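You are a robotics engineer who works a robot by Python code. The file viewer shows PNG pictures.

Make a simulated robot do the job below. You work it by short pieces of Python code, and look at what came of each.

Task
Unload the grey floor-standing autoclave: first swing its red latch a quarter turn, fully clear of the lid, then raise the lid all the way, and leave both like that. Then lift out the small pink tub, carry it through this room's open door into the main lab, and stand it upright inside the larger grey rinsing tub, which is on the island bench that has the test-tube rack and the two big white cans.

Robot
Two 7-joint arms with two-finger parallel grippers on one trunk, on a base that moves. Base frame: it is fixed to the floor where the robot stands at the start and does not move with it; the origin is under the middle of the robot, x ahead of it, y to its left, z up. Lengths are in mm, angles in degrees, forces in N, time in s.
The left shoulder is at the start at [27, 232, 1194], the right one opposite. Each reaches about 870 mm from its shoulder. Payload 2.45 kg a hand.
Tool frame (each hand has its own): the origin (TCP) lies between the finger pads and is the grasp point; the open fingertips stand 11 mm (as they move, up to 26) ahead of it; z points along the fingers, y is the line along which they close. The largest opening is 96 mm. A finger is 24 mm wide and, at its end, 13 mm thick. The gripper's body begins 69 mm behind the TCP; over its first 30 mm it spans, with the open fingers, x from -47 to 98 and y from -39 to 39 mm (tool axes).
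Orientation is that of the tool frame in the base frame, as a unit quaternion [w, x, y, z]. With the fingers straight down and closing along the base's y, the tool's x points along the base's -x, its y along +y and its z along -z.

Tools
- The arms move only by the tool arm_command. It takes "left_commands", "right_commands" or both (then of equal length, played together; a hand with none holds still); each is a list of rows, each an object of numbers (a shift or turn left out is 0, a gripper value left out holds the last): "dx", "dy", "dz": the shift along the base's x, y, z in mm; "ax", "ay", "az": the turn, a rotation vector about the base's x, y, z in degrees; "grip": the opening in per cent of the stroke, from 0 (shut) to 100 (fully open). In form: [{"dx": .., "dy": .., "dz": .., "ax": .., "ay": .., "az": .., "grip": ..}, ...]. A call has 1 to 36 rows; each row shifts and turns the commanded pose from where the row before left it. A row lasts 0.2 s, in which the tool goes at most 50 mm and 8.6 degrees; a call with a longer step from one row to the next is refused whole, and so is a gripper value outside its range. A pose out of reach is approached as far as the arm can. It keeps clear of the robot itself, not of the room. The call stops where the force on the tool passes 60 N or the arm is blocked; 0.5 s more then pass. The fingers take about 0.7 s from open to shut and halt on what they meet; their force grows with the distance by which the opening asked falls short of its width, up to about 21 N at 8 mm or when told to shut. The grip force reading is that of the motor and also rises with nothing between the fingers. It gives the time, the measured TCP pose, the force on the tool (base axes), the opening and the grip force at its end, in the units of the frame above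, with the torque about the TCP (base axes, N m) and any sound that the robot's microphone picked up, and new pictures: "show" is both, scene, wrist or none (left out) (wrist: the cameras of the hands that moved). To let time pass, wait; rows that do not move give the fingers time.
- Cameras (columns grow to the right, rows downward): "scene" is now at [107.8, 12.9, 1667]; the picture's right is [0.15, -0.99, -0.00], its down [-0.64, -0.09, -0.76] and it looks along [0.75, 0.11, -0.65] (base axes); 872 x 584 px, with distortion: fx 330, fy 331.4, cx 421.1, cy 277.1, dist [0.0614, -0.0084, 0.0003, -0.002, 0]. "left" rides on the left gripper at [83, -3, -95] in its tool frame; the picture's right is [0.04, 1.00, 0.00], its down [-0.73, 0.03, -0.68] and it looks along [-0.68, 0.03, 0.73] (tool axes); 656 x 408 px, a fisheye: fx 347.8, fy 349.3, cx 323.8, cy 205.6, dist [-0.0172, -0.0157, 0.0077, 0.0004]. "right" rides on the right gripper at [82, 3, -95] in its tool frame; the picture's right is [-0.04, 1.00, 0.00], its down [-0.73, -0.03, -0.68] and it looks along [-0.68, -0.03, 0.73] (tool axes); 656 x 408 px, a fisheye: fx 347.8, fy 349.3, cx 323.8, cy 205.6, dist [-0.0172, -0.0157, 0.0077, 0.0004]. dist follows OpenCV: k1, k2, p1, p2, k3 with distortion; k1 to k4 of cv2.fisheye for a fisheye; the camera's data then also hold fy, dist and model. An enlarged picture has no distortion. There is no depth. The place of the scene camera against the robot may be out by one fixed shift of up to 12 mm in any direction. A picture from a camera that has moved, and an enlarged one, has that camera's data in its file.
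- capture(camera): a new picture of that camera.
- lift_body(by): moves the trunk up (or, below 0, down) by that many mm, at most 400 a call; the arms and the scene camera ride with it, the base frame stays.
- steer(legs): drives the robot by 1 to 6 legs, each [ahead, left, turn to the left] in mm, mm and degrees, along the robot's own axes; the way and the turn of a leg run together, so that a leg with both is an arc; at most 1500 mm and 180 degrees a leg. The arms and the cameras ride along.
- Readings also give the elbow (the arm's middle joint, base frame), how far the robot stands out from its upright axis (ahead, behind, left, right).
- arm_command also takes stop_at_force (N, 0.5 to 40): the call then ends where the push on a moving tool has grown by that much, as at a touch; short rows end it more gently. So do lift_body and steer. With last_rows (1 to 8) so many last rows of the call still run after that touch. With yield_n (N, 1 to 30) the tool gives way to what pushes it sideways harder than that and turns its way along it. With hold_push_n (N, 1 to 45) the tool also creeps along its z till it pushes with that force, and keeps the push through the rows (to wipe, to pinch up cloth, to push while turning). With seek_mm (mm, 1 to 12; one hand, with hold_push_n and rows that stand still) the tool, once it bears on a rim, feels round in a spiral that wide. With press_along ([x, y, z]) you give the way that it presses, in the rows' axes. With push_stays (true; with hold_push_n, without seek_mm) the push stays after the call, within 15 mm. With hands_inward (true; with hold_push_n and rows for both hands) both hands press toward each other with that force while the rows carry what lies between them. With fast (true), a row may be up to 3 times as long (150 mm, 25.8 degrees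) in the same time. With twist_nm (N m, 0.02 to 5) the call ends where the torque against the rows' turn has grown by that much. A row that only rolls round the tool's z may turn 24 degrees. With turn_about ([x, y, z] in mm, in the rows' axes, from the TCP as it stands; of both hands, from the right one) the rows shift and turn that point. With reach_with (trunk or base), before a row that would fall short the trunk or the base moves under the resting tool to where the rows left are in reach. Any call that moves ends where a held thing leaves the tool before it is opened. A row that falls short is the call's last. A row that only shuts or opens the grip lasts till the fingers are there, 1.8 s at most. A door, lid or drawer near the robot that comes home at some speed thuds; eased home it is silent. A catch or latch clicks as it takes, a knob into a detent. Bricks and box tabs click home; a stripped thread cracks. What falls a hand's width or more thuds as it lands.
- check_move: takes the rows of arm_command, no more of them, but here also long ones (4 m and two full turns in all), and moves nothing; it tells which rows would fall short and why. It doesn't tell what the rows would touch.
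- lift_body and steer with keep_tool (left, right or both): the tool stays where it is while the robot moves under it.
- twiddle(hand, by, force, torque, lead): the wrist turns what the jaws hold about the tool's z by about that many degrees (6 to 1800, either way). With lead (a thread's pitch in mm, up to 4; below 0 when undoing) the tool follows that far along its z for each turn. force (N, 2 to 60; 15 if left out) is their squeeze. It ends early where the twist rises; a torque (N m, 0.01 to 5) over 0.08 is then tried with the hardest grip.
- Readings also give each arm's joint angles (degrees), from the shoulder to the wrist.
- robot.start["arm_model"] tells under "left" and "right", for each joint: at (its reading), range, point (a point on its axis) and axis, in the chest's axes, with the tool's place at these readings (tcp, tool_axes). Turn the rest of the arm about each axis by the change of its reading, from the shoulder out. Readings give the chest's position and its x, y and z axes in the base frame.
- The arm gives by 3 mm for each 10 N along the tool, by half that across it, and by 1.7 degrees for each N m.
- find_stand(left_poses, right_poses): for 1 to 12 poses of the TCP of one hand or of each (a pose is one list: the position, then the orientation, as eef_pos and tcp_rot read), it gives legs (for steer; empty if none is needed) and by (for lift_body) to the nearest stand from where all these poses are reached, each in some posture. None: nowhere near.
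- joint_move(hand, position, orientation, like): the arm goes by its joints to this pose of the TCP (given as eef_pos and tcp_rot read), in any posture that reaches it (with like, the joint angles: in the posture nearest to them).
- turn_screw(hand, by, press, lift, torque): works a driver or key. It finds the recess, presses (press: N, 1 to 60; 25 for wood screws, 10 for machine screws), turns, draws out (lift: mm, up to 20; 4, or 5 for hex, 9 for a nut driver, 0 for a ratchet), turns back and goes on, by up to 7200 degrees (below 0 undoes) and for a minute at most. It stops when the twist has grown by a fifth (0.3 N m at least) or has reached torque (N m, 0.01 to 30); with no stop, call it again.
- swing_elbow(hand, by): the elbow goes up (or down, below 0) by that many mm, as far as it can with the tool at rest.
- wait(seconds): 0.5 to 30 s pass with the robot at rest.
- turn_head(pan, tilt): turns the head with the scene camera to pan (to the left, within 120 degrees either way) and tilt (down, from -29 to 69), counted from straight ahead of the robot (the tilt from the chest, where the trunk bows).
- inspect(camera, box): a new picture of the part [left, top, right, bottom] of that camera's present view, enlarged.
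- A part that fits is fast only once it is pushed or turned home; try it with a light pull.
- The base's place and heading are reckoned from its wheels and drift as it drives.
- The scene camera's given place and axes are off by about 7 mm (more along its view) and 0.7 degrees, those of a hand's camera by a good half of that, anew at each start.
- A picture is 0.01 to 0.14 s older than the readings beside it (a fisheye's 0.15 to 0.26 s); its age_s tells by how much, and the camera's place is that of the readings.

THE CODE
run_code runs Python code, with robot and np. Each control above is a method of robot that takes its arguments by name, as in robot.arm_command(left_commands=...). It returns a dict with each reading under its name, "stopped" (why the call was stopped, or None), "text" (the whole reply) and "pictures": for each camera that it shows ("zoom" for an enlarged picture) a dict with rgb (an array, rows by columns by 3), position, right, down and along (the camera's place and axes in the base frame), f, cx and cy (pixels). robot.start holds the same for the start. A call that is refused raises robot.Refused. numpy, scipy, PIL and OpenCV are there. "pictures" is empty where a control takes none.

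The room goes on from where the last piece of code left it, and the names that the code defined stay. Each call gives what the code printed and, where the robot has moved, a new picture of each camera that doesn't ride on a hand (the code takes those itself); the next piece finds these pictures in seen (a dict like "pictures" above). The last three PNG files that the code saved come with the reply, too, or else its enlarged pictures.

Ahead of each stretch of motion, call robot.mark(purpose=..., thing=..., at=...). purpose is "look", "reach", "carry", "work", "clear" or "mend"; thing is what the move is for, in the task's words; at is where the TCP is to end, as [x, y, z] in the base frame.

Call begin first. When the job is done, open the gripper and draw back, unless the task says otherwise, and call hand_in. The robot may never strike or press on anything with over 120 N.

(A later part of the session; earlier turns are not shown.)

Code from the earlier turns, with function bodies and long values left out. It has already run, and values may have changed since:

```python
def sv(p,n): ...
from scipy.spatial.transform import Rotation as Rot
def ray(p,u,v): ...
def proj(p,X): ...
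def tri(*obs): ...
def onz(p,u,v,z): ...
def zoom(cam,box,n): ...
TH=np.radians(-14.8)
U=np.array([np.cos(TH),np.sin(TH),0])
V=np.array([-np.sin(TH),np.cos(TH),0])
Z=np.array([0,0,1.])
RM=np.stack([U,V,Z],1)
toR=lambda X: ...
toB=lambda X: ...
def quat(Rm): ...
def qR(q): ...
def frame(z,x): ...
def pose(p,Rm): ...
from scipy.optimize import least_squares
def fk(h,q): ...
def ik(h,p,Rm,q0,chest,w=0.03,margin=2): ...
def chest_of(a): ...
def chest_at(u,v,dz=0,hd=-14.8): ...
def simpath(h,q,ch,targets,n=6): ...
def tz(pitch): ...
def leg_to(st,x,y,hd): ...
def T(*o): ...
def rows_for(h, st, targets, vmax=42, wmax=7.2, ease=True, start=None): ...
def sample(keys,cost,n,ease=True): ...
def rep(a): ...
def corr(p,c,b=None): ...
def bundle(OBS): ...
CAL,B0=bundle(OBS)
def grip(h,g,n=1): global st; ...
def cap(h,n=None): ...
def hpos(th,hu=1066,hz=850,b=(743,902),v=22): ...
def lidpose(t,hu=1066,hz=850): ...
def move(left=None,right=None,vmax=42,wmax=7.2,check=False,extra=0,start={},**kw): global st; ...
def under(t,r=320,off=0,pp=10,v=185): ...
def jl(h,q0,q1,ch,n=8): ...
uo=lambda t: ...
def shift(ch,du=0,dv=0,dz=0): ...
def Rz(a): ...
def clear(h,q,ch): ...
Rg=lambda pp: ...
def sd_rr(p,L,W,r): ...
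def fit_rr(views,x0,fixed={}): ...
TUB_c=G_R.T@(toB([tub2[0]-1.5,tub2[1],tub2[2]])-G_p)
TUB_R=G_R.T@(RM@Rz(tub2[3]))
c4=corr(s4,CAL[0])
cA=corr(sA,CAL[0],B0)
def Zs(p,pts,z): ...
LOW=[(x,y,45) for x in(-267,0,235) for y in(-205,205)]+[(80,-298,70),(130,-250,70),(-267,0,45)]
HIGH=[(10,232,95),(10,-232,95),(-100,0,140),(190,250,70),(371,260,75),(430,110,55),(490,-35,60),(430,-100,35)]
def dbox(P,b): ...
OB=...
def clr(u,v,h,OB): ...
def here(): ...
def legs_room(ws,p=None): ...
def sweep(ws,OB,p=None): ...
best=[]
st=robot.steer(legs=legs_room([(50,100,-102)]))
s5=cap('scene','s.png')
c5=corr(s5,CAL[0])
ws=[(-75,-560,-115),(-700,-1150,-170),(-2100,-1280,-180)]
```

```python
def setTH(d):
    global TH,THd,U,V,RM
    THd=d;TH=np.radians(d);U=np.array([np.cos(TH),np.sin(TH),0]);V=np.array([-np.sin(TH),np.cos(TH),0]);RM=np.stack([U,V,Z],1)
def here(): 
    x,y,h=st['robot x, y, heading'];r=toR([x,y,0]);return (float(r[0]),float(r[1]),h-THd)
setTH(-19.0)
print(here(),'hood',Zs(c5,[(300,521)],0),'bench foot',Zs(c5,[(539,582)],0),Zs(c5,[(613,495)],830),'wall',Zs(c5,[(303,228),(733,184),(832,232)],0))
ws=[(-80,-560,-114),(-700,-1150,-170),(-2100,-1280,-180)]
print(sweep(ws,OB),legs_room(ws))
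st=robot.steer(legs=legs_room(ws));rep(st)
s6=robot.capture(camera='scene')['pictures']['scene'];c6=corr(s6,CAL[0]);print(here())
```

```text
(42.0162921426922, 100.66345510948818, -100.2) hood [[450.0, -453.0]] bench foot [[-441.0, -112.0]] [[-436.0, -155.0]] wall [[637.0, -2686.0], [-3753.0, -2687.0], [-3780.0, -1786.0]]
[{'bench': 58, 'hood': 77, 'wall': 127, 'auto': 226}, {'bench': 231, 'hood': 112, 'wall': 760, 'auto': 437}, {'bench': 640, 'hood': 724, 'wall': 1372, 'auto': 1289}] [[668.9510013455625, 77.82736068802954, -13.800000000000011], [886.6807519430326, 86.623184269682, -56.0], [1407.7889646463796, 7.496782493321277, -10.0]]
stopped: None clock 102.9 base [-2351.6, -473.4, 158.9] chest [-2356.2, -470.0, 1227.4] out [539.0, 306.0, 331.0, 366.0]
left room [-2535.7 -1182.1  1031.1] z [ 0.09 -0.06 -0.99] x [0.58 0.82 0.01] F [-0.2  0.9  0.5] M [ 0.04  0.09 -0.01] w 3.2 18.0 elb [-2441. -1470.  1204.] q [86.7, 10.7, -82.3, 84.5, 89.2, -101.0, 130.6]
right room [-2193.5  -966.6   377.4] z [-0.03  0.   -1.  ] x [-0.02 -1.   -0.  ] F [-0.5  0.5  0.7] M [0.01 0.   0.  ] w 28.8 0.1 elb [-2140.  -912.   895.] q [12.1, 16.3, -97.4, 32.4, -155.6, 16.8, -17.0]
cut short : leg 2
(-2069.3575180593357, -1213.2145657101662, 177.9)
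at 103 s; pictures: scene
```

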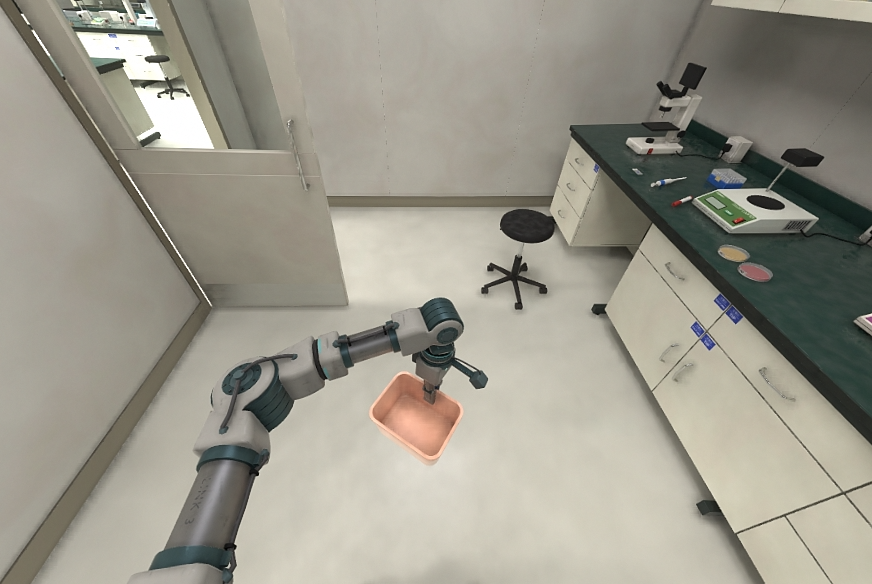

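```python
print(st['text'])
print('wall',Zs(c6,[(213,306),(12,583)],0),'leaf',Zs(c6,[(213,306),(348,305)],0),'far wall',Zs(c6,[(331,206),(548,206)],0),'stool',Zs(c6,[(484,293),(518,308),(544,293),(489,271),(524,270)],0),'seat',Zs(c6,[(500,222),(555,225),(527,223)],560))
zs_k=zoom('scene',[240,90,580,320],'zs.png')
```

```text
clock: 102.9
left_eef_pos: [-2782.4, -292.2, 1031.1]
left_tcp_rot: [0.052, 0.95, 0.306, 0.02]
left_force: [0.1, 0.9, 0.5]
left_moment: [0.07, 0.07, -0.01]
left_width: 3.2
left_grip_force: 18.0
left_joint angles: [86.7, 10.7, -82.3, 84.5, 89.2, -101.0, 130.6]
left_elbow: [-2786.6, -594.8, 1204.1]
right_eef_pos: [-2388.7, -199.8, 377.4]
right_tcp_rot: [-0.008, -0.572, 0.82, 0.015]
right_force: [-0.3, 0.6, 0.7]
right_moment: [0.01, 0.0, 0.0]
right_width: 28.8
right_grip_force: 0.1
right_joint angles: [12.1, 16.3, -97.4, 32.4, -155.6, 16.8, -17.0]
right_elbow: [-2320.0, -165.5, 895.3]
trunk travel left (down, up): [-396.0, 171.0]
robot x, y, heading: [-2351.6, -473.4, 158.9]
stands out: [539.0, 306.0, 331.0, 366.0]
chest position: [-2356.2, -470.0, 1227.4]
chest axes: [[-0.9341, 0.3562, -0.0227], [-0.3564, -0.9343, 0.0011], [-0.0208, 0.0091, 0.9997]]
head pan, tilt: [0.0, 42.1]
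cut short: leg 2
wall [[-3796.0, -2583.0], [-2443.0, -2680.0]] leaf [[-3796.0, -2583.0], [-3769.0, -1671.0]] far wall [[-5128.0, -2017.0], [-5047.0, 139.0]] stool [[-3854.0, -701.0], [-3701.0, -492.0], [-3840.0, -270.0], [-4094.0, -620.0], [-4096.0, -346.0]] seat [[-3914.0, -660.0], [-3865.0, -334.0], [-3895.0, -497.0]]
at 103 s; pictures: zs.png
```

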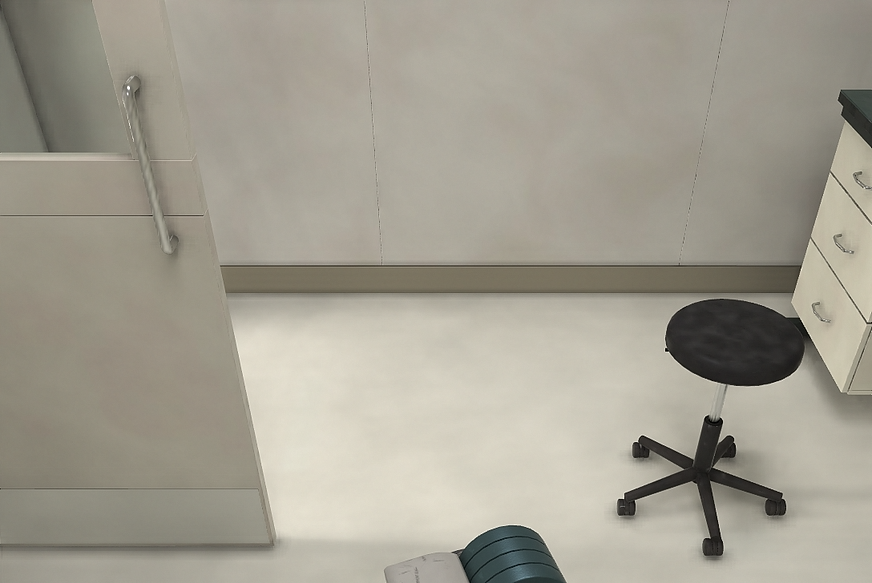

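```python
OFF=np.zeros(3)
def Zs(p,pts,z): return [(toR(onz(p,*pt,z))+OFF).round()[:2].tolist() for pt in pts]
def here(): 
    x,y,h=st['robot x, y, heading'];r=toR([x,y,0])+OFF;return (float(r[0]),float(r[1]),h-THd)
def T(*o):
    X,e=tri(*o);return (toR(X)+OFF).round(1),e
def pB(p): return toB(np.array(p,float)-OFF)
def anchor(th,p,pt,uv):
    global OFF
    setTH(th);OFF=np.r_[uv,0]-toR(onz(p,*pt,0))
anchor(-21.1,c6,(348,305),(-3805,-1770))
print(here())
print('leaf',Zs(c6,[(213,306),(348,305)],0),'far wall',Zs(c6,[(331,206),(548,206)],0),'stool',Zs(c6,[(481,293),(518,308),(544,293),(486,271),(524,270)],0),'seat',Zs(c6,[(500,222),(555,225),(527,223)],560),'bench feet',Zs(c6,[(593,312),(701,514)],0))
```

```text
(-2123.416266010417, -1250.533818120575, 180.0)
leaf [[-3799.0, -2683.0], [-3805.0, -1770.0]] far wall [[-5151.0, -2165.0], [-5149.0, -8.0]] stool [[-3925.0, -825.0], [-3780.0, -590.0], [-3927.0, -373.0], [-4168.0, -755.0], [-4181.0, -459.0]] seat [[-3987.0, -766.0], [-3951.0, -438.0], [-3974.0, -602.0]] bench feet [[-3748.0, -96.0], [-2641.0, -93.0]]
at 103 s; pictures: none, as the robot has not moved
```

```python
OB2={'leaf':(-3915,-2700,-3740,-1770,1),'stool':(-4220,-835,-3750,-340,0),'far':(-5300,-3000,-5140,600,1)}
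ws=[(-3200,-1300,180),(-4150,-1300,180),(-4380,-1400,270)]
print(sweep(ws,OB2),legs_room(ws))
robot.mark(purpose='carry',thing="small pink tub",at=pB([-4400,-1870,1030]).tolist())
st=robot.steer(legs=legs_room(ws[:1]));rep(st)
s7=robot.capture(camera='scene')['pictures']['scene'];c7=corr(s7,CAL[0]);print(here())
```

```text
[{'leaf': 195, 'stool': 363, 'far': 1390}, {'leaf': 135, 'stool': 97, 'far': 440}, {'leaf': 130, 'stool': 88, 'far': 392}] [[1076.583733989583, 49.46618187942513, 0.0], [950.0, 1.1634144591899854e-13, 0.0], [259.18139392115796, -102.10176124166824, 90.0]]
stopped: None clock 108.5 base [-3344.9, -145.5, 158.6] chest [-3352.6, -139.8, 1228.6] out [539.0, 305.0, 331.0, 366.0]
left room [-3539.7 -1320.1  1030.7] z [ 0.09 -0.06 -0.99] x [0.55 0.83 0.  ] F [ 0.7 -0.2 -0.1] M [0.02 0.05 0.01] w 3.2 17.8 elb [-3437. -1603.  1206.] q [86.7, 10.7, -82.3, 84.6, 89.2, -101.0, 130.6]
right room [-3202.  -1094.3   378.8] z [-0.03  0.   -1.  ] x [ 0.01 -1.   -0.  ] F [ 0.5  0.1 -0.2] M [ 0.03 -0.02  0.  ] w 28.8 0.0 elb [-3153. -1038.   898.] q [12.1, 16.3, -97.3, 32.4, -155.6, 16.8, -17.0]
(-3168.1619655351406, -1302.2031835569442, 179.7)
at 108 s; pictures: scene
```

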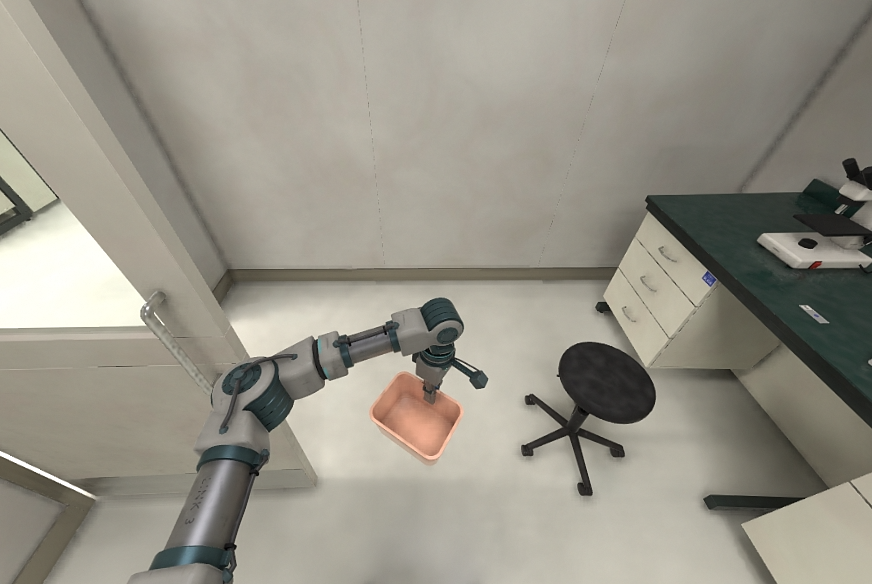

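```python
print('leaf',Zs(c7,[(97,497),(317,486)],0),'far wall',Zs(c7,[(235,281),(608,280)],0),'stool',Zs(c7,[(521,452),(525,402)],0))
anchor(-21.1,c7,(317,486),(-3805,-1770));print(here())
print('leaf',Zs(c7,[(97,497),(317,486)],0),'far wall',Zs(c7,[(235,281),(608,280)],0),'stool',Zs(c7,[(521,452),(525,402)],0))
ws=[(-4150,-1300,180),(-4380,-1400,270)]
print(sweep(ws,OB2),legs_room(ws))
assert abs(here()[1]+1300)<50
st=robot.steer(legs=legs_room(ws));rep(st)
s8=robot.capture(camera='scene')['pictures']['scene'];c8=corr(s8,CAL[0]);print(here())
```

```text
leaf [[-3761.0, -2674.0], [-3768.0, -1758.0]] far wall [[-5111.0, -2675.0], [-5102.0, 101.0]] stool [[-3900.0, -820.0], [-4146.0, -741.0]]
(-3204.883374643931, -1314.0052189395929, 179.7)
leaf [[-3797.0, -2686.0], [-3805.0, -1770.0]] far wall [[-5148.0, -2687.0], [-5139.0, 89.0]] stool [[-3937.0, -832.0], [-4183.0, -752.0]]
[{'leaf': 125, 'stool': 97, 'far': 440}, {'leaf': 130, 'stool': 88, 'far': 392}] [[945.1511316901177, -11.530877403655674, 0.30000000000001137], [259.18139392115796, -102.10176124166824, 90.0]]
stopped: None clock 117.2 base [-4453.5, 188.9, -106.2] chest [-4451.3, 180.4, 1228.4] out [541.0, 301.0, 331.0, 366.0]
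left room [-4192.6 -1896.1  1030.6] z [ 0.05  0.1  -0.99] x [-0.88  0.48  0.01] F [-0.2  0.2 -1.5] M [0.03 0.04 0.05] w 3.2 17.7 elb [-3923. -1767.  1207.] q [86.7, 10.8, -82.3, 84.5, 89.2, -101.0, 130.5]
right room [-4448.  -1580.3   377.7] z [ 0.   -0.03 -1.  ] x [ 1.   0.1 -0. ] F [0.1 0.1 0. ] M [ 0.02 -0.03 -0.05] w 28.8 0.0 elb [-4509. -1535.   900.] q [12.1, 16.3, -97.4, 32.4, -155.5, 16.8, -17.1]
cut short : leg 2
(-4359.538595986813, -1401.118018375838, -85.1)
at 117 s; pictures: scene
```

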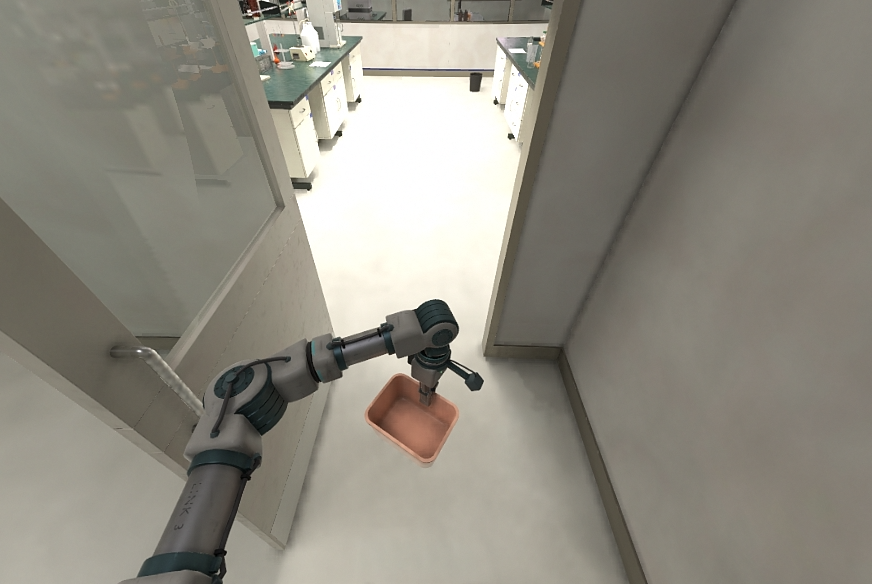

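```python
def ang(p,a,b,z=0):
    A,B_=np.array(Zs(p,[a,b],z));d=B_-A;return np.degrees(np.arctan2(d[1],d[0]))
print('wall dir',ang(c8,(558,361),(634,583)))
th=THd+ang(c8,(558,361),(634,583))-90
anchor(th,c8,(558,361),(-5148,-2687));print(th,here())
print('leaf end',Zs(c8,[(284,550),(273,546)],0),'leaf bottom',Zs(c8,[(322,420)],0),'right jamb',Zs(c8,[(484,357),(483,342),(494,360)],0))
print('handle',T((c8,150,353),(c7,160,296)),T((c8,116,351),(c7,160,296)))
print('island feet',Zs(c8,[(310,190),(360,102)],0),'right island',Zs(c8,[(508,139),(494,104)],0))
zs_l=zoom('scene',[280,250,580,450],'zs.png')
```

```text
wall dir 93.44221528589738
-17.657784714102633 (-4377.040093314526, -1434.6534625679678, np.float64(-88.54221528589737))
leaf end [[-3828.0, -1805.0], [-3781.0, -1817.0]] leaf bottom [[-3842.0, -2305.0]] right jamb [[-4716.0, -2700.0], [-4723.0, -2810.0], [-4773.0, -2681.0]]
handle (array([-3859.3, -1908.4,  1171.1]), [16.1, 16.1]) (array([-3831.6, -1886.6,  1199.5]), [11.1, 11.1])
island feet [[-3100.0, -4755.0], [-3112.0, -7998.0]] right island [[-5447.0, -6278.0], [-5469.0, -7920.0]]
at 117 s; pictures: zs.png
```

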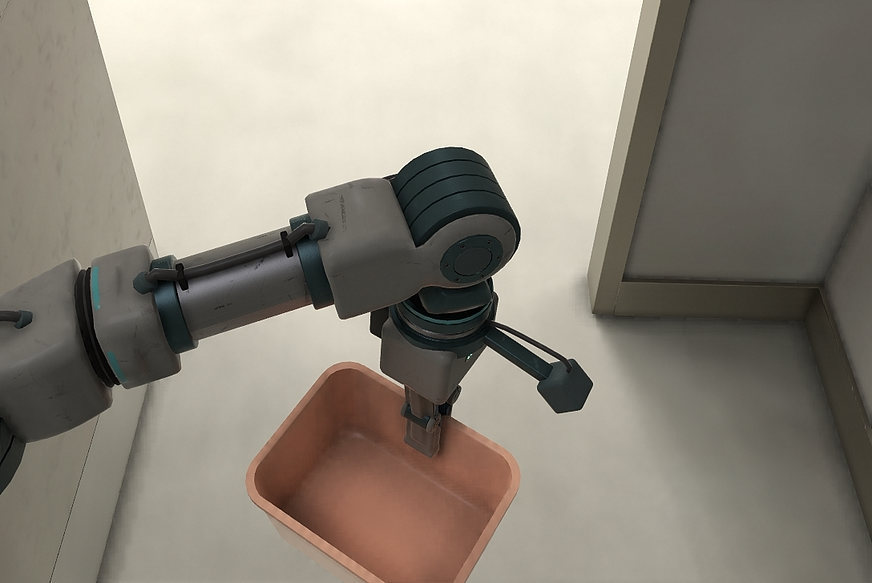

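```python
OB3={'leaf':(-3850,-2820,-3700,-1790,1),'handle':(-3910,-1920,-3800,-1850,1),'jamb':(-5200,-2820,-4716,-2680,1)}
ws=[(-4290,-2150,-90)]
print(sweep(ws,OB3),legs_room(ws))
robot.mark(purpose='carry',thing="small pink tub",at=pB([-4300,-3900,1030]).tolist())
st=robot.steer(legs=legs_room(ws));rep(st)
s9=robot.capture(camera='scene')['pictures']['scene'];c9=corr(s9,CAL[0]);print(here())
```

```text
[{'leaf': 105, 'handle': 79, 'jamb': 306}] [[716.4152336127513, 77.93506564811472, -1.4577847141026155]]
stopped: None clock 121.5 base [-4572.3, -502.5, -106.5] chest [-4579.0, -510.6, 1227.8] out [541.0, 312.0, 331.0, 366.0]
left room [-4216.2 -2339.   1030.9] z [ 0.05  0.1  -0.99] x [-0.85  0.53  0.01] F [ 0.3 -0.1 -1. ] M [-0.02  0.02 -0.02] w 3.2 17.6 elb [-3936. -2228.  1207.] q [86.7, 10.7, -82.3, 84.4, 89.2, -101.0, 130.5]
right room [-4446.9 -2007.3   377.3] z [-0.   -0.03 -1.  ] x [ 1.    0.03 -0.  ] F [ 0.8 -0.6 -0.4] M [ 0.02 -0.02  0.01] w 28.8 0.1 elb [-4504. -1958.   895.] q [12.1, 16.3, -97.4, 32.3, -155.5, 16.8, -17.1]
(-4280.519763029235, -2129.5140427145307, np.float64(-88.84221528589737))
at 121 s; pictures: scene
```

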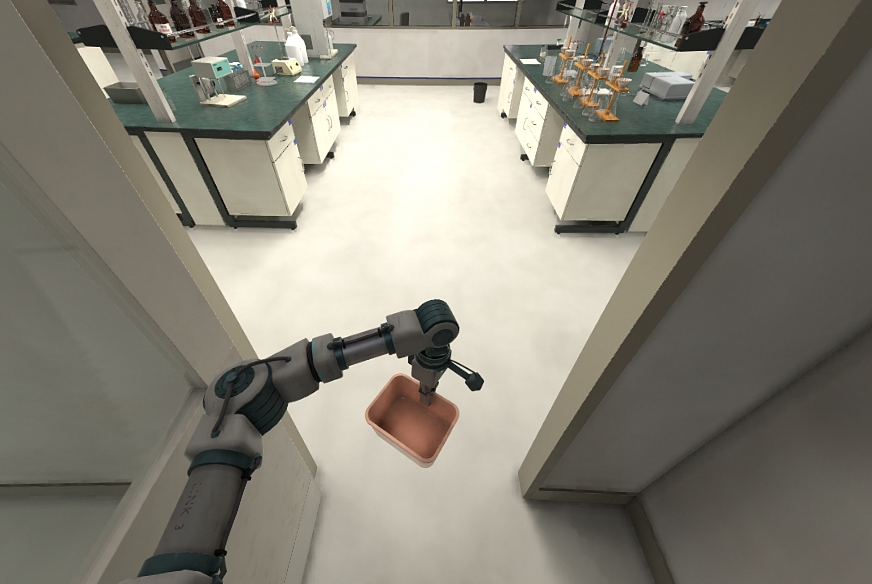

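```python
print('left jamb',Zs(c9,[(318,467),(322,492),(305,583)],0),'right',Zs(c9,[(517,473),(523,499)],0),'corner',Zs(c9,[(626,504)],0))
print('island feet',Zs(c9,[(297,229),(183,226),(355,115)],0),'right island',Zs(c9,[(555,233)],0))
lj=max(x[0]*-1 for x in Zs(c9,[(318,467),(322,492)],0))*-1;rj=max(x[0] for x in Zs(c9,[(517,473),(523,499)],0))
uc=((lj-331)+(rj+366))/2;print(lj,rj,uc)
assert abs(uc-here()[0])<40
st=robot.steer(legs=legs_room([(uc,-3400,-90)]));rep(st)
robot.mark(purpose='look',thing="larger grey rinsing tub",at=st['left_eef_pos'])
st=robot.turn_head(pan=45,tilt=35)
s10=st['pictures']['scene'];c10=corr(s10,CAL[0]);print(here())
```

```text
left jamb [[-3798.0, -2795.0], [-3841.0, -2698.0], [-3852.0, -2418.0]] right [[-4710.0, -2784.0], [-4715.0, -2686.0]] corner [[-5146.0, -2685.0]]
island feet [[-3118.0, -4735.0], [-2113.0, -4754.0], [-3110.0, -8000.0]] right island [[-5427.0, -4703.0]]
-3841.0 -4710.0 -4258.0
stopped: None clock 127.7 base [-4934.6, -1681.0, -106.9] chest [-4937.3, -1690.7, 1227.5] out [541.0, 301.0, 331.0, 366.0]
left room [-4198.9 -3568.9  1031.9] z [ 0.06  0.1  -0.99] x [-0.84  0.54  0.01] F [ 0.2 -0.  -1.9] M [-0.03  0.04  0.01] w 3.2 18.4 elb [-3916. -3463.  1206.] q [86.7, 10.7, -82.3, 84.5, 89.3, -101.1, 130.6]
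right room [-4430.4 -3236.9   377.8] z [-0.   -0.03 -1.  ] x [ 1.    0.02 -0.  ] F [-0.2 -0.7  0.6] M [-0.   -0.03  0.02] w 28.8 0.2 elb [-4490. -3189.   895.] q [12.1, 16.3, -97.4, 32.4, -155.6, 16.8, -17.0]
(-4268.205182255159, -3361.944312993689, np.float64(-89.24221528589737))
at 129 s; pictures: scene
```

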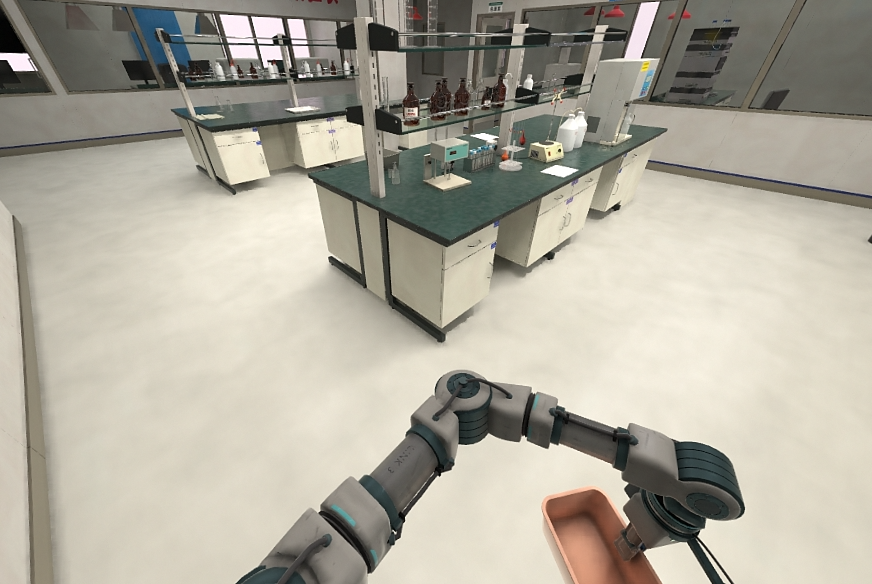

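```python
print('island',Zs(c10,[(443,343),(329,262)],0),Zs(c10,[(447,240),(308,174)],830),'next island',Zs(c10,[(235,195)],0),'wall',Zs(c10,[(22,225),(54,583)],0))
OB4={'wall':(-3850,-2830,2000,-2680,1),'jamb':(-5200,-2820,-4716,-2680,1),'island':(-3170,-8000,-1580,-4680,1),'next':(100,-8000,1500,-4680,1)}
ws=[(-3850,-3780,0),(-2500,-3780,0),(-1550,-3780,0)]
print(sweep(ws,OB4),legs_room(ws))
robot.mark(purpose='carry',thing="small pink tub",at=pB([-1080,-3800,1030]).tolist())
st=robot.steer(legs=legs_room(ws));rep(st)
robot.mark(purpose='look',thing="larger grey rinsing tub",at=st['left_eef_pos'])
st=robot.turn_head(pan=-70,tilt=38)
s11=st['pictures']['scene'];c11=corr(s11,CAL[0]);print(here())
```

```text
island [[-3124.0, -4684.0], [-1638.0, -4684.0]] [[-3142.0, -4657.0], [-1592.0, -4677.0]] next island [[731.0, -4697.0]] wall [[1294.0, -2759.0], [-2906.0, -2761.0]]
[{'wall': 295, 'jamb': 322, 'island': 757, 'next': 3506}, {'wall': 615, 'jamb': 919, 'island': 532, 'next': 2220}, {'wall': 615, 'jamb': 2045, 'island': 532, 'next': 1387}] [[655.6039141193833, -4.218314008374985, 89.24221528589737], [1350.0, 0.0, 0.0], [950.0, 0.0, 0.0]]
stopped: None clock 144.2 base [-2539.9, -2865.0, -15.8] chest [-2534.8, -2865.8, 1228.6] out [539.0, 308.0, 331.0, 366.0]
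left room [-1081.6 -3500.1  1030.8] z [-0.1   0.06 -0.99] x [-0.52 -0.85  0.  ] F [ 0.   0.2 -1. ] M [-0.04 -0.02  0.03] w 3.2 18.0 elb [-1199. -3219.  1207.] q [86.7, 10.7, -82.3, 84.5, 89.2, -101.0, 130.6]
right room [-1409.5 -3736.7   378. ] z [ 0.03 -0.   -1.  ] x [-0.04  1.   -0.  ] F [0.2 0.2 0.7] M [ 0.02 -0.04  0.02] w 28.8 0.0 elb [-1457. -3793.   895.] q [12.1, 16.3, -97.3, 32.4, -155.6, 16.8, -17.0]
cut short : leg 1
(-1627.4770929041713, -3764.1807336627735, np.float64(1.8577847141026318))
at 147 s; pictures: scene
```

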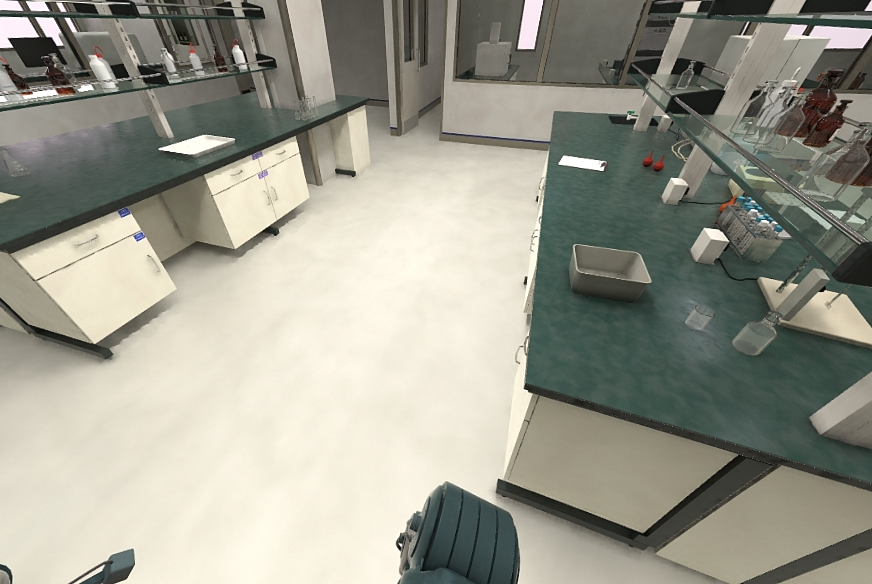

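```python
d=ang(c11,(525,384),(554,112),830);print(d)
anchor(THd+d+90,c11,(496,492),(-1638,-4684));print(THd,here())
zs_m=zoom('scene',[550,225,670,310],'zs.png');cm=corr(zs_m,CAL[0])
for z in (800,830,850):print(z,'bench',Zs(c11,[(525,384),(554,112),(870,480)],z),'tub base',Zs(c11,[(572,291),(636,302)],z))
for z in (920,950,980):print(z,'rim',Zs(c11,[(577,269),(651,283),(639,252),(573,244)],z))
print('next',Zs(c11,[(110,360)],0))
```

```text
-86.68553186269213
-14.343316576794763 (-1536.0756478342234, -3896.226127518454, np.float64(-1.456683423205238))
800 bench [[-1622.0, -4682.0], [-1622.0, -8565.0], [-2405.0, -4690.0]] tub base [[-1770.0, -5202.0], [-2004.0, -5211.0]]
830 bench [[-1618.0, -4659.0], [-1618.0, -8412.0], [-2375.0, -4667.0]] tub base [[-1762.0, -5162.0], [-1988.0, -5170.0]]
850 bench [[-1616.0, -4643.0], [-1616.0, -8310.0], [-2355.0, -4651.0]] tub base [[-1756.0, -5135.0], [-1977.0, -5143.0]]
920 rim [[-1757.0, -5188.0], [-2005.0, -5180.0], [-1999.0, -5394.0], [-1746.0, -5377.0]]
950 rim [[-1747.0, -5142.0], [-1986.0, -5134.0], [-1980.0, -5340.0], [-1737.0, -5324.0]]
980 rim [[-1738.0, -5096.0], [-1967.0, -5089.0], [-1961.0, -5286.0], [-1728.0, -5270.0]]
next [[721.0, -4684.0]]
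at 147 s; pictures: zs.png
```

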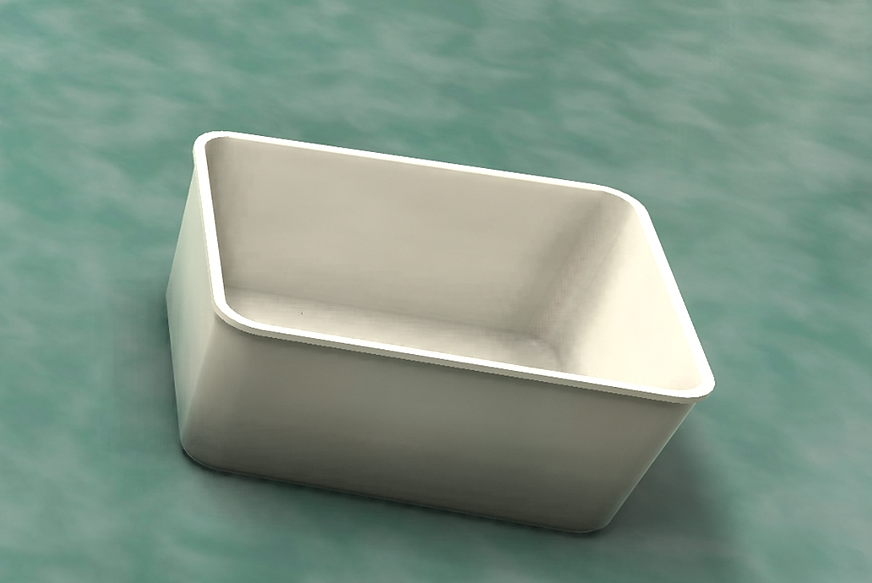

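```python
OB4['next']=(680,-8000,2200,-4660,1)
ws=[(-900,-4500,-90),(-900,-4900,-90),(-1130,-5155,-180)]
print(sweep(ws,OB4),legs_room(ws))
robot.mark(purpose='carry',thing="small pink tub",at=pB([-1877,-5235,865]).tolist())
st=robot.turn_head(pan=0,tilt=50)
st=robot.steer(legs=legs_room(ws));rep(st)
s12=robot.capture(camera='scene')['pictures']['scene'];c12=corr(s12,CAL[0]);print(here())
```

```text
[{'wall': 740, 'jamb': 2999, 'island': 325, 'next': 1184}, {'wall': 1358, 'jamb': 3833, 'island': 312, 'next': 1245}, {'wall': 1758, 'jamb': 3797, 'island': -60, 'next': 1245}] [[970.0289552507105, 37.6162384656684, -88.54331657679477], [400.0, -2.4492935982947064e-14, 0.0], [380.9181092477624, 19.634954084936176, -90.0]]
stopped: None clock 159.2 base [-2445.3, -4163.6, 164.1] chest [-2453.4, -4158.4, 1227.9] out [541.0, 313.0, 331.0, 366.0]
left room [-1807.5 -4610.3  1030.4] z [ 0.1  -0.06 -0.99] x [0.57 0.82 0.01] F [-0.1 -0.1  0.4] M [-0.    0.02  0.  ] w 3.2 17.8 elb [-1710. -4894.  1207.] q [86.7, 10.7, -82.3, 84.5, 89.2, -101.1, 130.6]
right room [-1466.1 -4392.5   377.8] z [-0.03  0.   -1.  ] x [-0.02 -1.   -0.  ] F [-0.5  0.3 -0.3] M [-0.02 -0.01 -0.01] w 28.8 0.2 elb [-1415. -4336.   897.] q [12.1, 16.3, -97.3, 32.4, -155.7, 16.8, -17.0]
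cut short : leg 1, 3
(-1122.5017416434282, -5130.959035526534, np.float64(178.44331657679476))
at 159 s; pictures: scene
```

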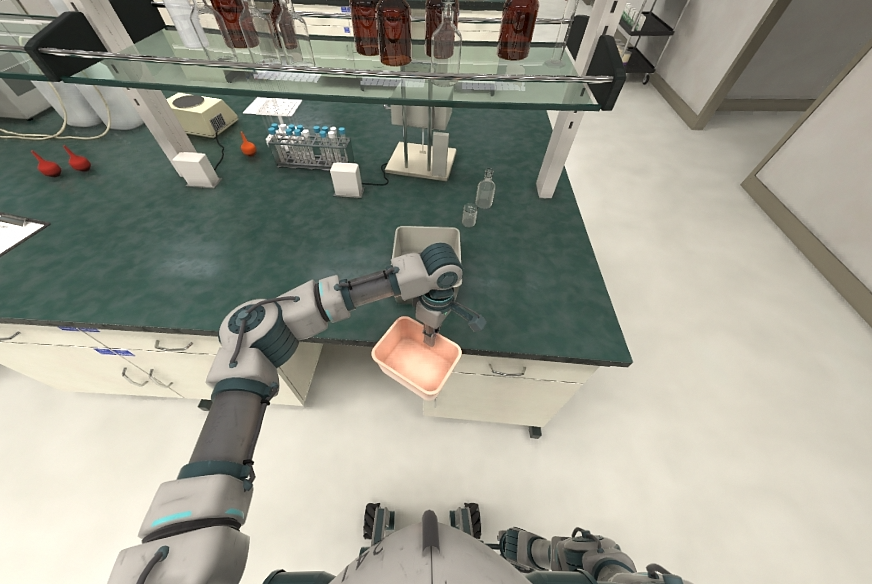

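```python
d=ang(c12,(632,362),(0,318),800);print(d)
setTH(THd+d-90);OFF=-toR(onz(c12,632,362,800));OFF[2]=0
print(THd,here())
print('edge',Zs(c12,[(632,362),(0,318),(563,165)],800),'feet',Zs(c12,[(541,438),(199,409)],0))
zs_n=zoom('scene',[365,210,495,310],'zs.png')
print('rim',Zs(c12,[(396,227),(460,229),(392,275)],920))
l14=cap('left')
```

```text
-96.29895198850681
-200.64226856530158 (-562.3606407396836, 548.3826571235131, np.float64(364.7422685653016))
edge [[0.0, 0.0], [-0.0, 1841.0], [1003.0, 3.0]] feet [[6.0, 36.0], [9.0, 1677.0]]
rim [[374.0, 711.0], [382.0, 492.0], [159.0, 694.0]]
at 159 s; pictures: zs.png, left.png
```

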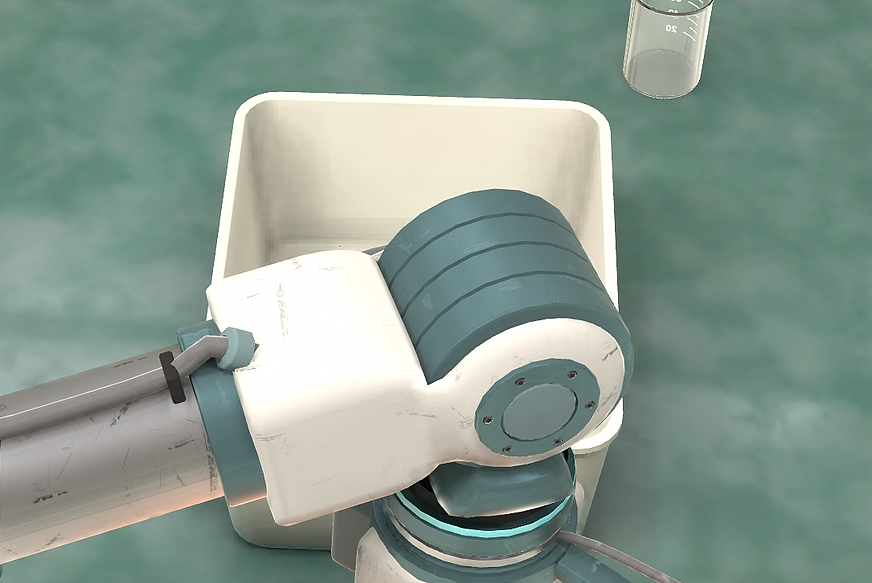

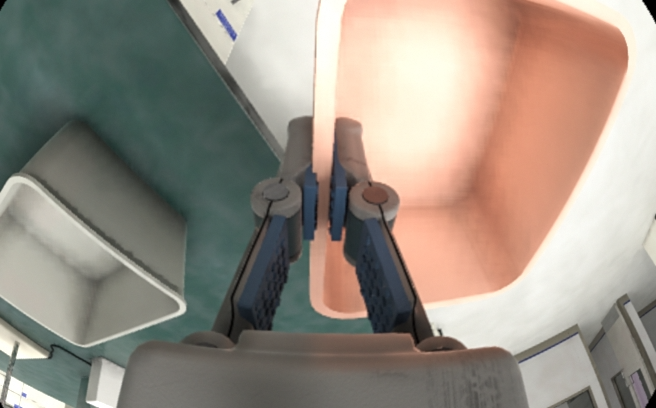

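```python
setTH(THd+360)
zl_j=zoom('left',[0,100,220,360],'zl.png')
zl_k=zoom('left',[290,0,656,330],'zl2.png')
zs_o=zoom('scene',[355,305,485,410],'zs.png')
```

```text
at 159 s; pictures: zl.png, zl2.png, zs.png
```

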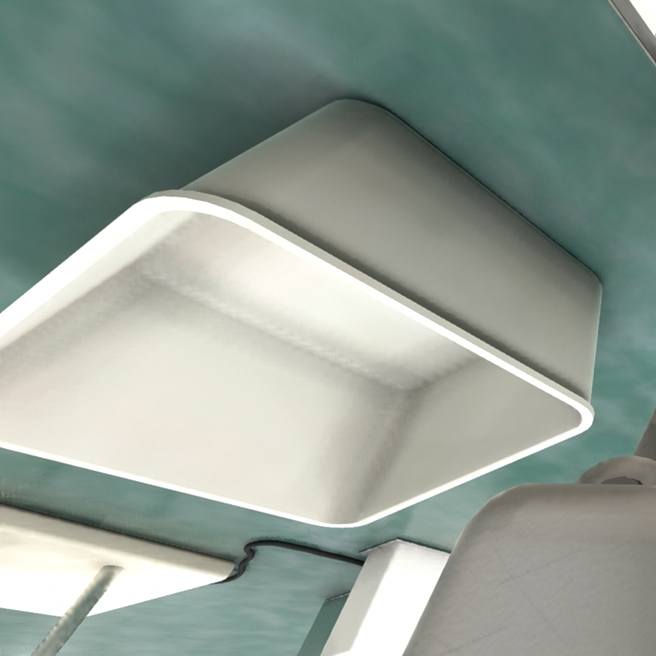

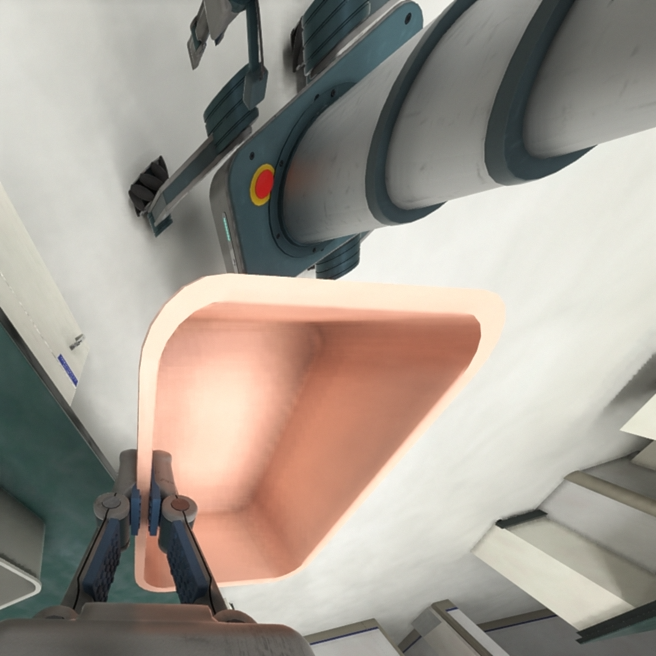

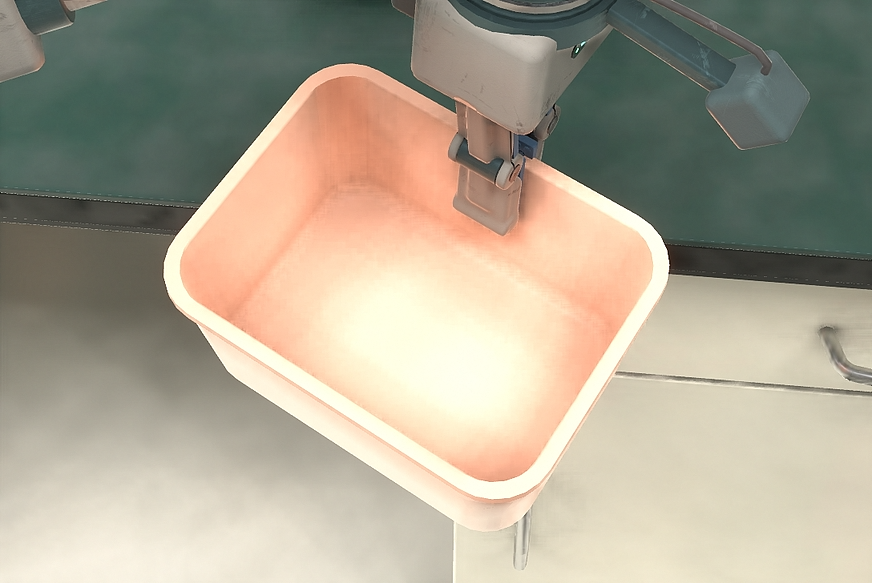

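```python
def fit_rr(views,x0,fixed={}):
    rays=[ray(p,*pt) for p,pts in views for pt in pts];O=toR(np.array([r[0] for r in rays]))+OFF;D=toR(np.array([r[1] for r in rays]))
    def f(x):
        X=O+D*((x[2]-O[:,2])/D[:,2])[:,None];a=np.radians(x[3]);d=X[:,:2]-x[:2]
        return np.r_[sd_rr(d@np.array([[np.cos(a),-np.sin(a)],[np.sin(a),np.cos(a)]]),*x[4:7]),[(x[k]-v)*5 for k,v in fixed.items()]]
    s=least_squares(f,x0);print('u,v,z,yaw,Lv,Wu,r',s.x.round(1),'rms',np.sqrt((s.fun**2).mean()).round(2));return s.x
cn=corr(zs_n,CAL[0]);cj=corr(zl_j,CAL[1]);ck=corr(zl_k,CAL[1]);co=corr(zs_o,CAL[0])
vn=(cn,[(275,92),(420,96),(570,101),(600,110),(610,135),(614,210),(618,300),(246,100),(233,125),(222,200),(212,275),(622,415),(610,438),(582,449)])
vj=(cj,[(0,314),(70,257),(138,203),(170,196),(220,206),(400,301),(575,399),(592,414),(580,432),(470,476),(365,521),(338,527),(300,522),(150,483),(0,444)])
grey=fit_rr([vn,vj],[250,600,920,0,210,270,25])
print('base corner',T((cn,240,540),(cj,601,282)))
for z in(790,800,810):print(z,Zs(cj,[(390,112),(580,262),(310,112),(200,178)],z),Zs(cn,[(300,549)],z))
def fit_pink(views,dims=(165,125,23)):
    P0=np.array(st['left_eef_pos']);R0=qR(st['left_tcp_rot'])
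    rays=[ray(p,*pt) for p,pts in views for pt in pts];O=(np.array([r[0] for r in rays])-P0)@R0;D=np.array([r[1] for r in rays])@R0
    def f(x):
        Rt=TUB_R@Rot.from_rotvec(np.radians(x[3:])).as_matrix();o=(O-x[:3])@Rt;d=D@Rt
        return sd_rr((o-d*(o[:,2]/d[:,2])[:,None])[:,:2],*dims)
    s=least_squares(f,np.r_[TUB_c,0,0,0]);print(TUB_c,s.x,np.sqrt((s.fun**2).mean()));return s.x
vk=(ck,[(225,274),(350,281),(470,288),(497,296),(506,316),(495,350),(400,460),(310,563),(295,575),(270,581),(165,592),(140,587),(135,570),(138,420),(140,355),(153,320),(185,286)])
vo=(co,[(345,64),(385,74),(440,103),(580,184),(645,221),(668,262),(660,295),(610,378),(548,478),(500,498),(460,489),(330,405),(185,308),(164,272),(175,238),(240,160),(310,79)])
pk=fit_pink([vk]);pk2=fit_pink([vk,vo])
```

```text
u,v,z,yaw,Lv,Wu,r [217.2 595.5 961.5   1.3 203.1 241.2  19.9] rms 1.87
base corner (array([109.8, 677. , 852.4]), [1.9, 1.9])
790 [[168.0, 528.0], [163.0, 691.0], [209.0, 505.0], [317.0, 500.0]] [[148.0, 653.0]]
800 [[160.0, 527.0], [154.0, 685.0], [200.0, 504.0], [304.0, 500.0]] [[141.0, 651.0]]
810 [[151.0, 526.0], [146.0, 679.0], [190.0, 504.0], [291.0, 500.0]] [[134.0, 650.0]]
[-0.46 59.54 -6.09] [-0.43 57.64 -3.73 -0.1  -0.65 -0.17] 0.6275883129571138
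[-0.46 59.54 -6.09] [ 6.98 58.54 -2.82  2.38 -1.21 -1.13] 3.523221413560209
at 159 s; pictures: none, as the robot has not moved
```

```python
P0=np.array(st['left_eef_pos']);R0=qR(st['left_tcp_rot'])
rimo=fit_rr([vo],[-140,600,1040,-30,165,125,23],{4:165,5:125})
for h in(65,72,80):
    X=toR(np.array([onz(co,*pt,rimo[2]-h) for pt in((300,424),(400,485))]))+OFF
    a=np.radians(rimo[3]);print(h,(X[:,:2]-rimo[:2])@[np.cos(a),np.sin(a)], (toR(onz(co,420,205,rimo[2]-h+3))+OFF-rimo[:3])[:2]@[np.cos(a),np.sin(a)])
print('shelf',T((c12,596,110),(cA,640,120)))
print('shelf edge by z',[Zs(c12,[(430,104)],z) for z in(1200,1250,1300,1350)])
ch=chest_of(st);ql=np.array(st['left_joint angles'])
hd=st['robot x, y, heading'];RB=Rz(hd[2]);pb=np.array([hd[0],hd[1],0])
xt=RB.T@R0[:,0];turn=(180+1.3-np.degrees(np.arctan2(xt[1],xt[0]))+180)%360-180;print(turn)
R1=Rz(turn)@R0
q=simpath('left',ql,ch,[(pb+RB@[470,60,1075],R1),(pb+RB@[590,70,1075],R1),(pb+RB@[590,70,910],R1)])
```

```text
u,v,z,yaw,Lv,Wu,r [-149.9  588.4 1043.7  -28.6  165.   125.    23.6] rms 0.38
65 [-54.45 -52.88] 49.110975395790334
72 [-52.32 -50.73] 52.291839732961115
80 [-49.89 -48.28] 55.92711326115662
shelf (array([ 215. ,  268.6, 1352. ]), [28.9, 28.9])
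shelf edge by z [[[662.0, 618.0]], [[543.0, 611.0]], [[424.0, 604.0]], [[305.0, 597.0]]]
-55.41209503897312
left [1284. 4857. 1075.] q [  91.   21.  -81.   95.   89. -105.   75.] err 0.0 max 0.0 elb [1147. 5115. 1232.]
left [1403. 4877. 1075.] q [  93.   11.  -84.   61.   85. -102.   51.] err 0.0 max 0.0 elb [1164. 5056. 1244.]
left [1403. 4877.  910.] q [ 80.  10. -90.  58.  77. -88.  50.] err 0.0 max 0.0 elb [1159. 5048. 1160.]
at 159 s; pictures: none, as the robot has not moved
```

```python
print('post',Zs(c12,[(545,198)],850),[(z,Zs(c12,[(594,110)],z)) for z in(1200,1250,1300,1350)])
robot.mark(purpose='carry',thing="small pink tub",at=pB([217,548,915]).tolist())
move(left=[(pb+RB@[480,50,1072],R1,0)])
st=robot.steer(legs=legs_room([(-380,495,0)]));rep(st);print(here())
```

```text
post [[672.0, 148.0]] [(1200, [[645.0, 104.0]]), (1250, [[528.0, 150.0]]), (1300, [[411.0, 197.0]]), (1350, [[293.0, 244.0]])]
stopped: None clock 161.6 base [-2445.0, -4163.6, 164.2] chest [-2453.5, -4159.6, 1228.4] out [530.0, 313.0, 385.0, 365.0]
left room [1293.1 4849.5 1073. ] z [-0.02  0.12 -0.99] x [-0.99 -0.11  0.01] F [ 0.5  0.5 -0.6] M [-0.07  0.01  0.01] w 3.2 18.3 elb [1152. 5107. 1243.] q [93.2, 19.8, -84.2, 92.5, 90.8, -103.0, 74.2]
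right room [ 975.1 4527.   378. ] z [ 0.03 -0.   -1.  ] x [-0.1  1.  -0. ] F [-0.   0.3  0.2] M [0.01 0.   0.01] w 28.8 0.0 elb [ 930. 4466.  897.] q [12.1, 16.2, -97.4, 32.4, -155.5, 16.8, -17.1]
left joints allow a turn about the tool's z of : [240.0, -100.0]
stopped: None clock 163.8 base [-2589.0, -4048.5, 158.4] chest [-2599.1, -4047.2, 1228.2] out [528.0, 298.0, 385.0, 366.0]
left room [1476.1 4752.9 1072.2] z [-0.01  0.11 -0.99] x [-1.   -0.01  0.01] F [-0.5  0.1 -0.4] M [-0.06 -0.02 -0.03] w 3.2 18.1 elb [1356. 5023. 1243.] q [93.1, 20.0, -84.1, 92.8, 90.6, -102.8, 74.0]
right room [1129.3 4462.1  378.2] z [ 0.03 -0.   -1.  ] x [-0.  1. -0.] F [-1.4 -0.3  0.1] M [-0.01 -0.01  0.01] w 28.8 0.2 elb [1081. 4405.  896.] q [12.1, 16.3, -97.4, 32.3, -155.5, 16.8, -17.1]
(-387.30977560209635, 491.3309734096929, np.float64(-0.9577314346984167))
at 164 s; pictures: scene
```

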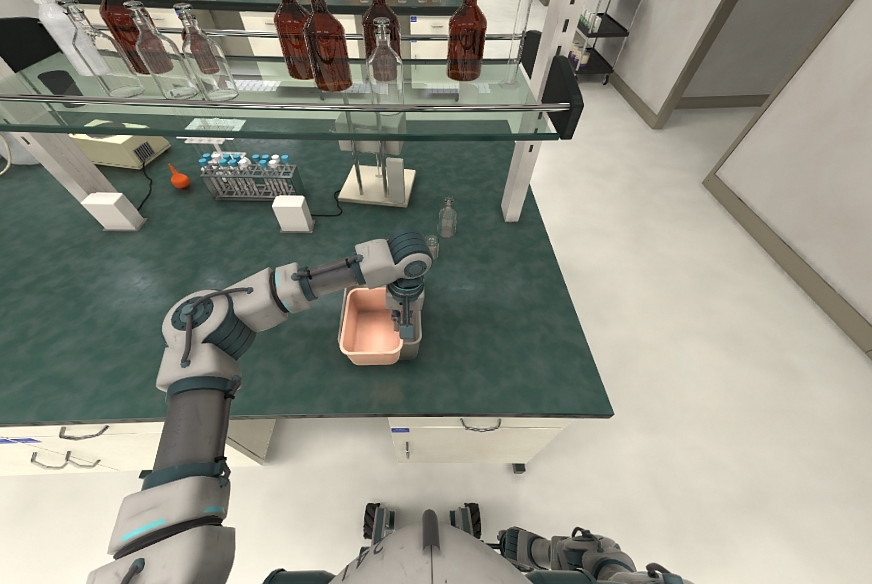

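```python
def rep(a):
    print('stopped:',a['stopped'],'clock',a['clock'],'base',a['robot x, y, heading'],'chest',a['chest position'],'out',a['stands out'])
    for h in('left',):
        Rm=qR(a[h+'_tcp_rot'])
        print(h,'room',(toR(a[h+'_eef_pos'])+OFF).round(1),'z',toR(Rm[:,2]),'x',toR(Rm[:,0]),'F',toR(a[h+'_force']).round(1),'M',toR(a[h+'_moment']),'w',a[h+'_width'],a[h+'_grip_force'],'elb',(toR(a[h+'_elbow'])+OFF).round(),'q',a[h+'_joint angles'])
    for k in a:
        if k not in robot.start: print(k,':',a[k])
l15=cap('left');zl_m=zoom('left',[170,20,490,340],'zl.png');zs_p=zoom('scene',[320,270,460,375],'zs.png')
```

```text
at 164 s; pictures: left.png, zl.png, zs.png
```

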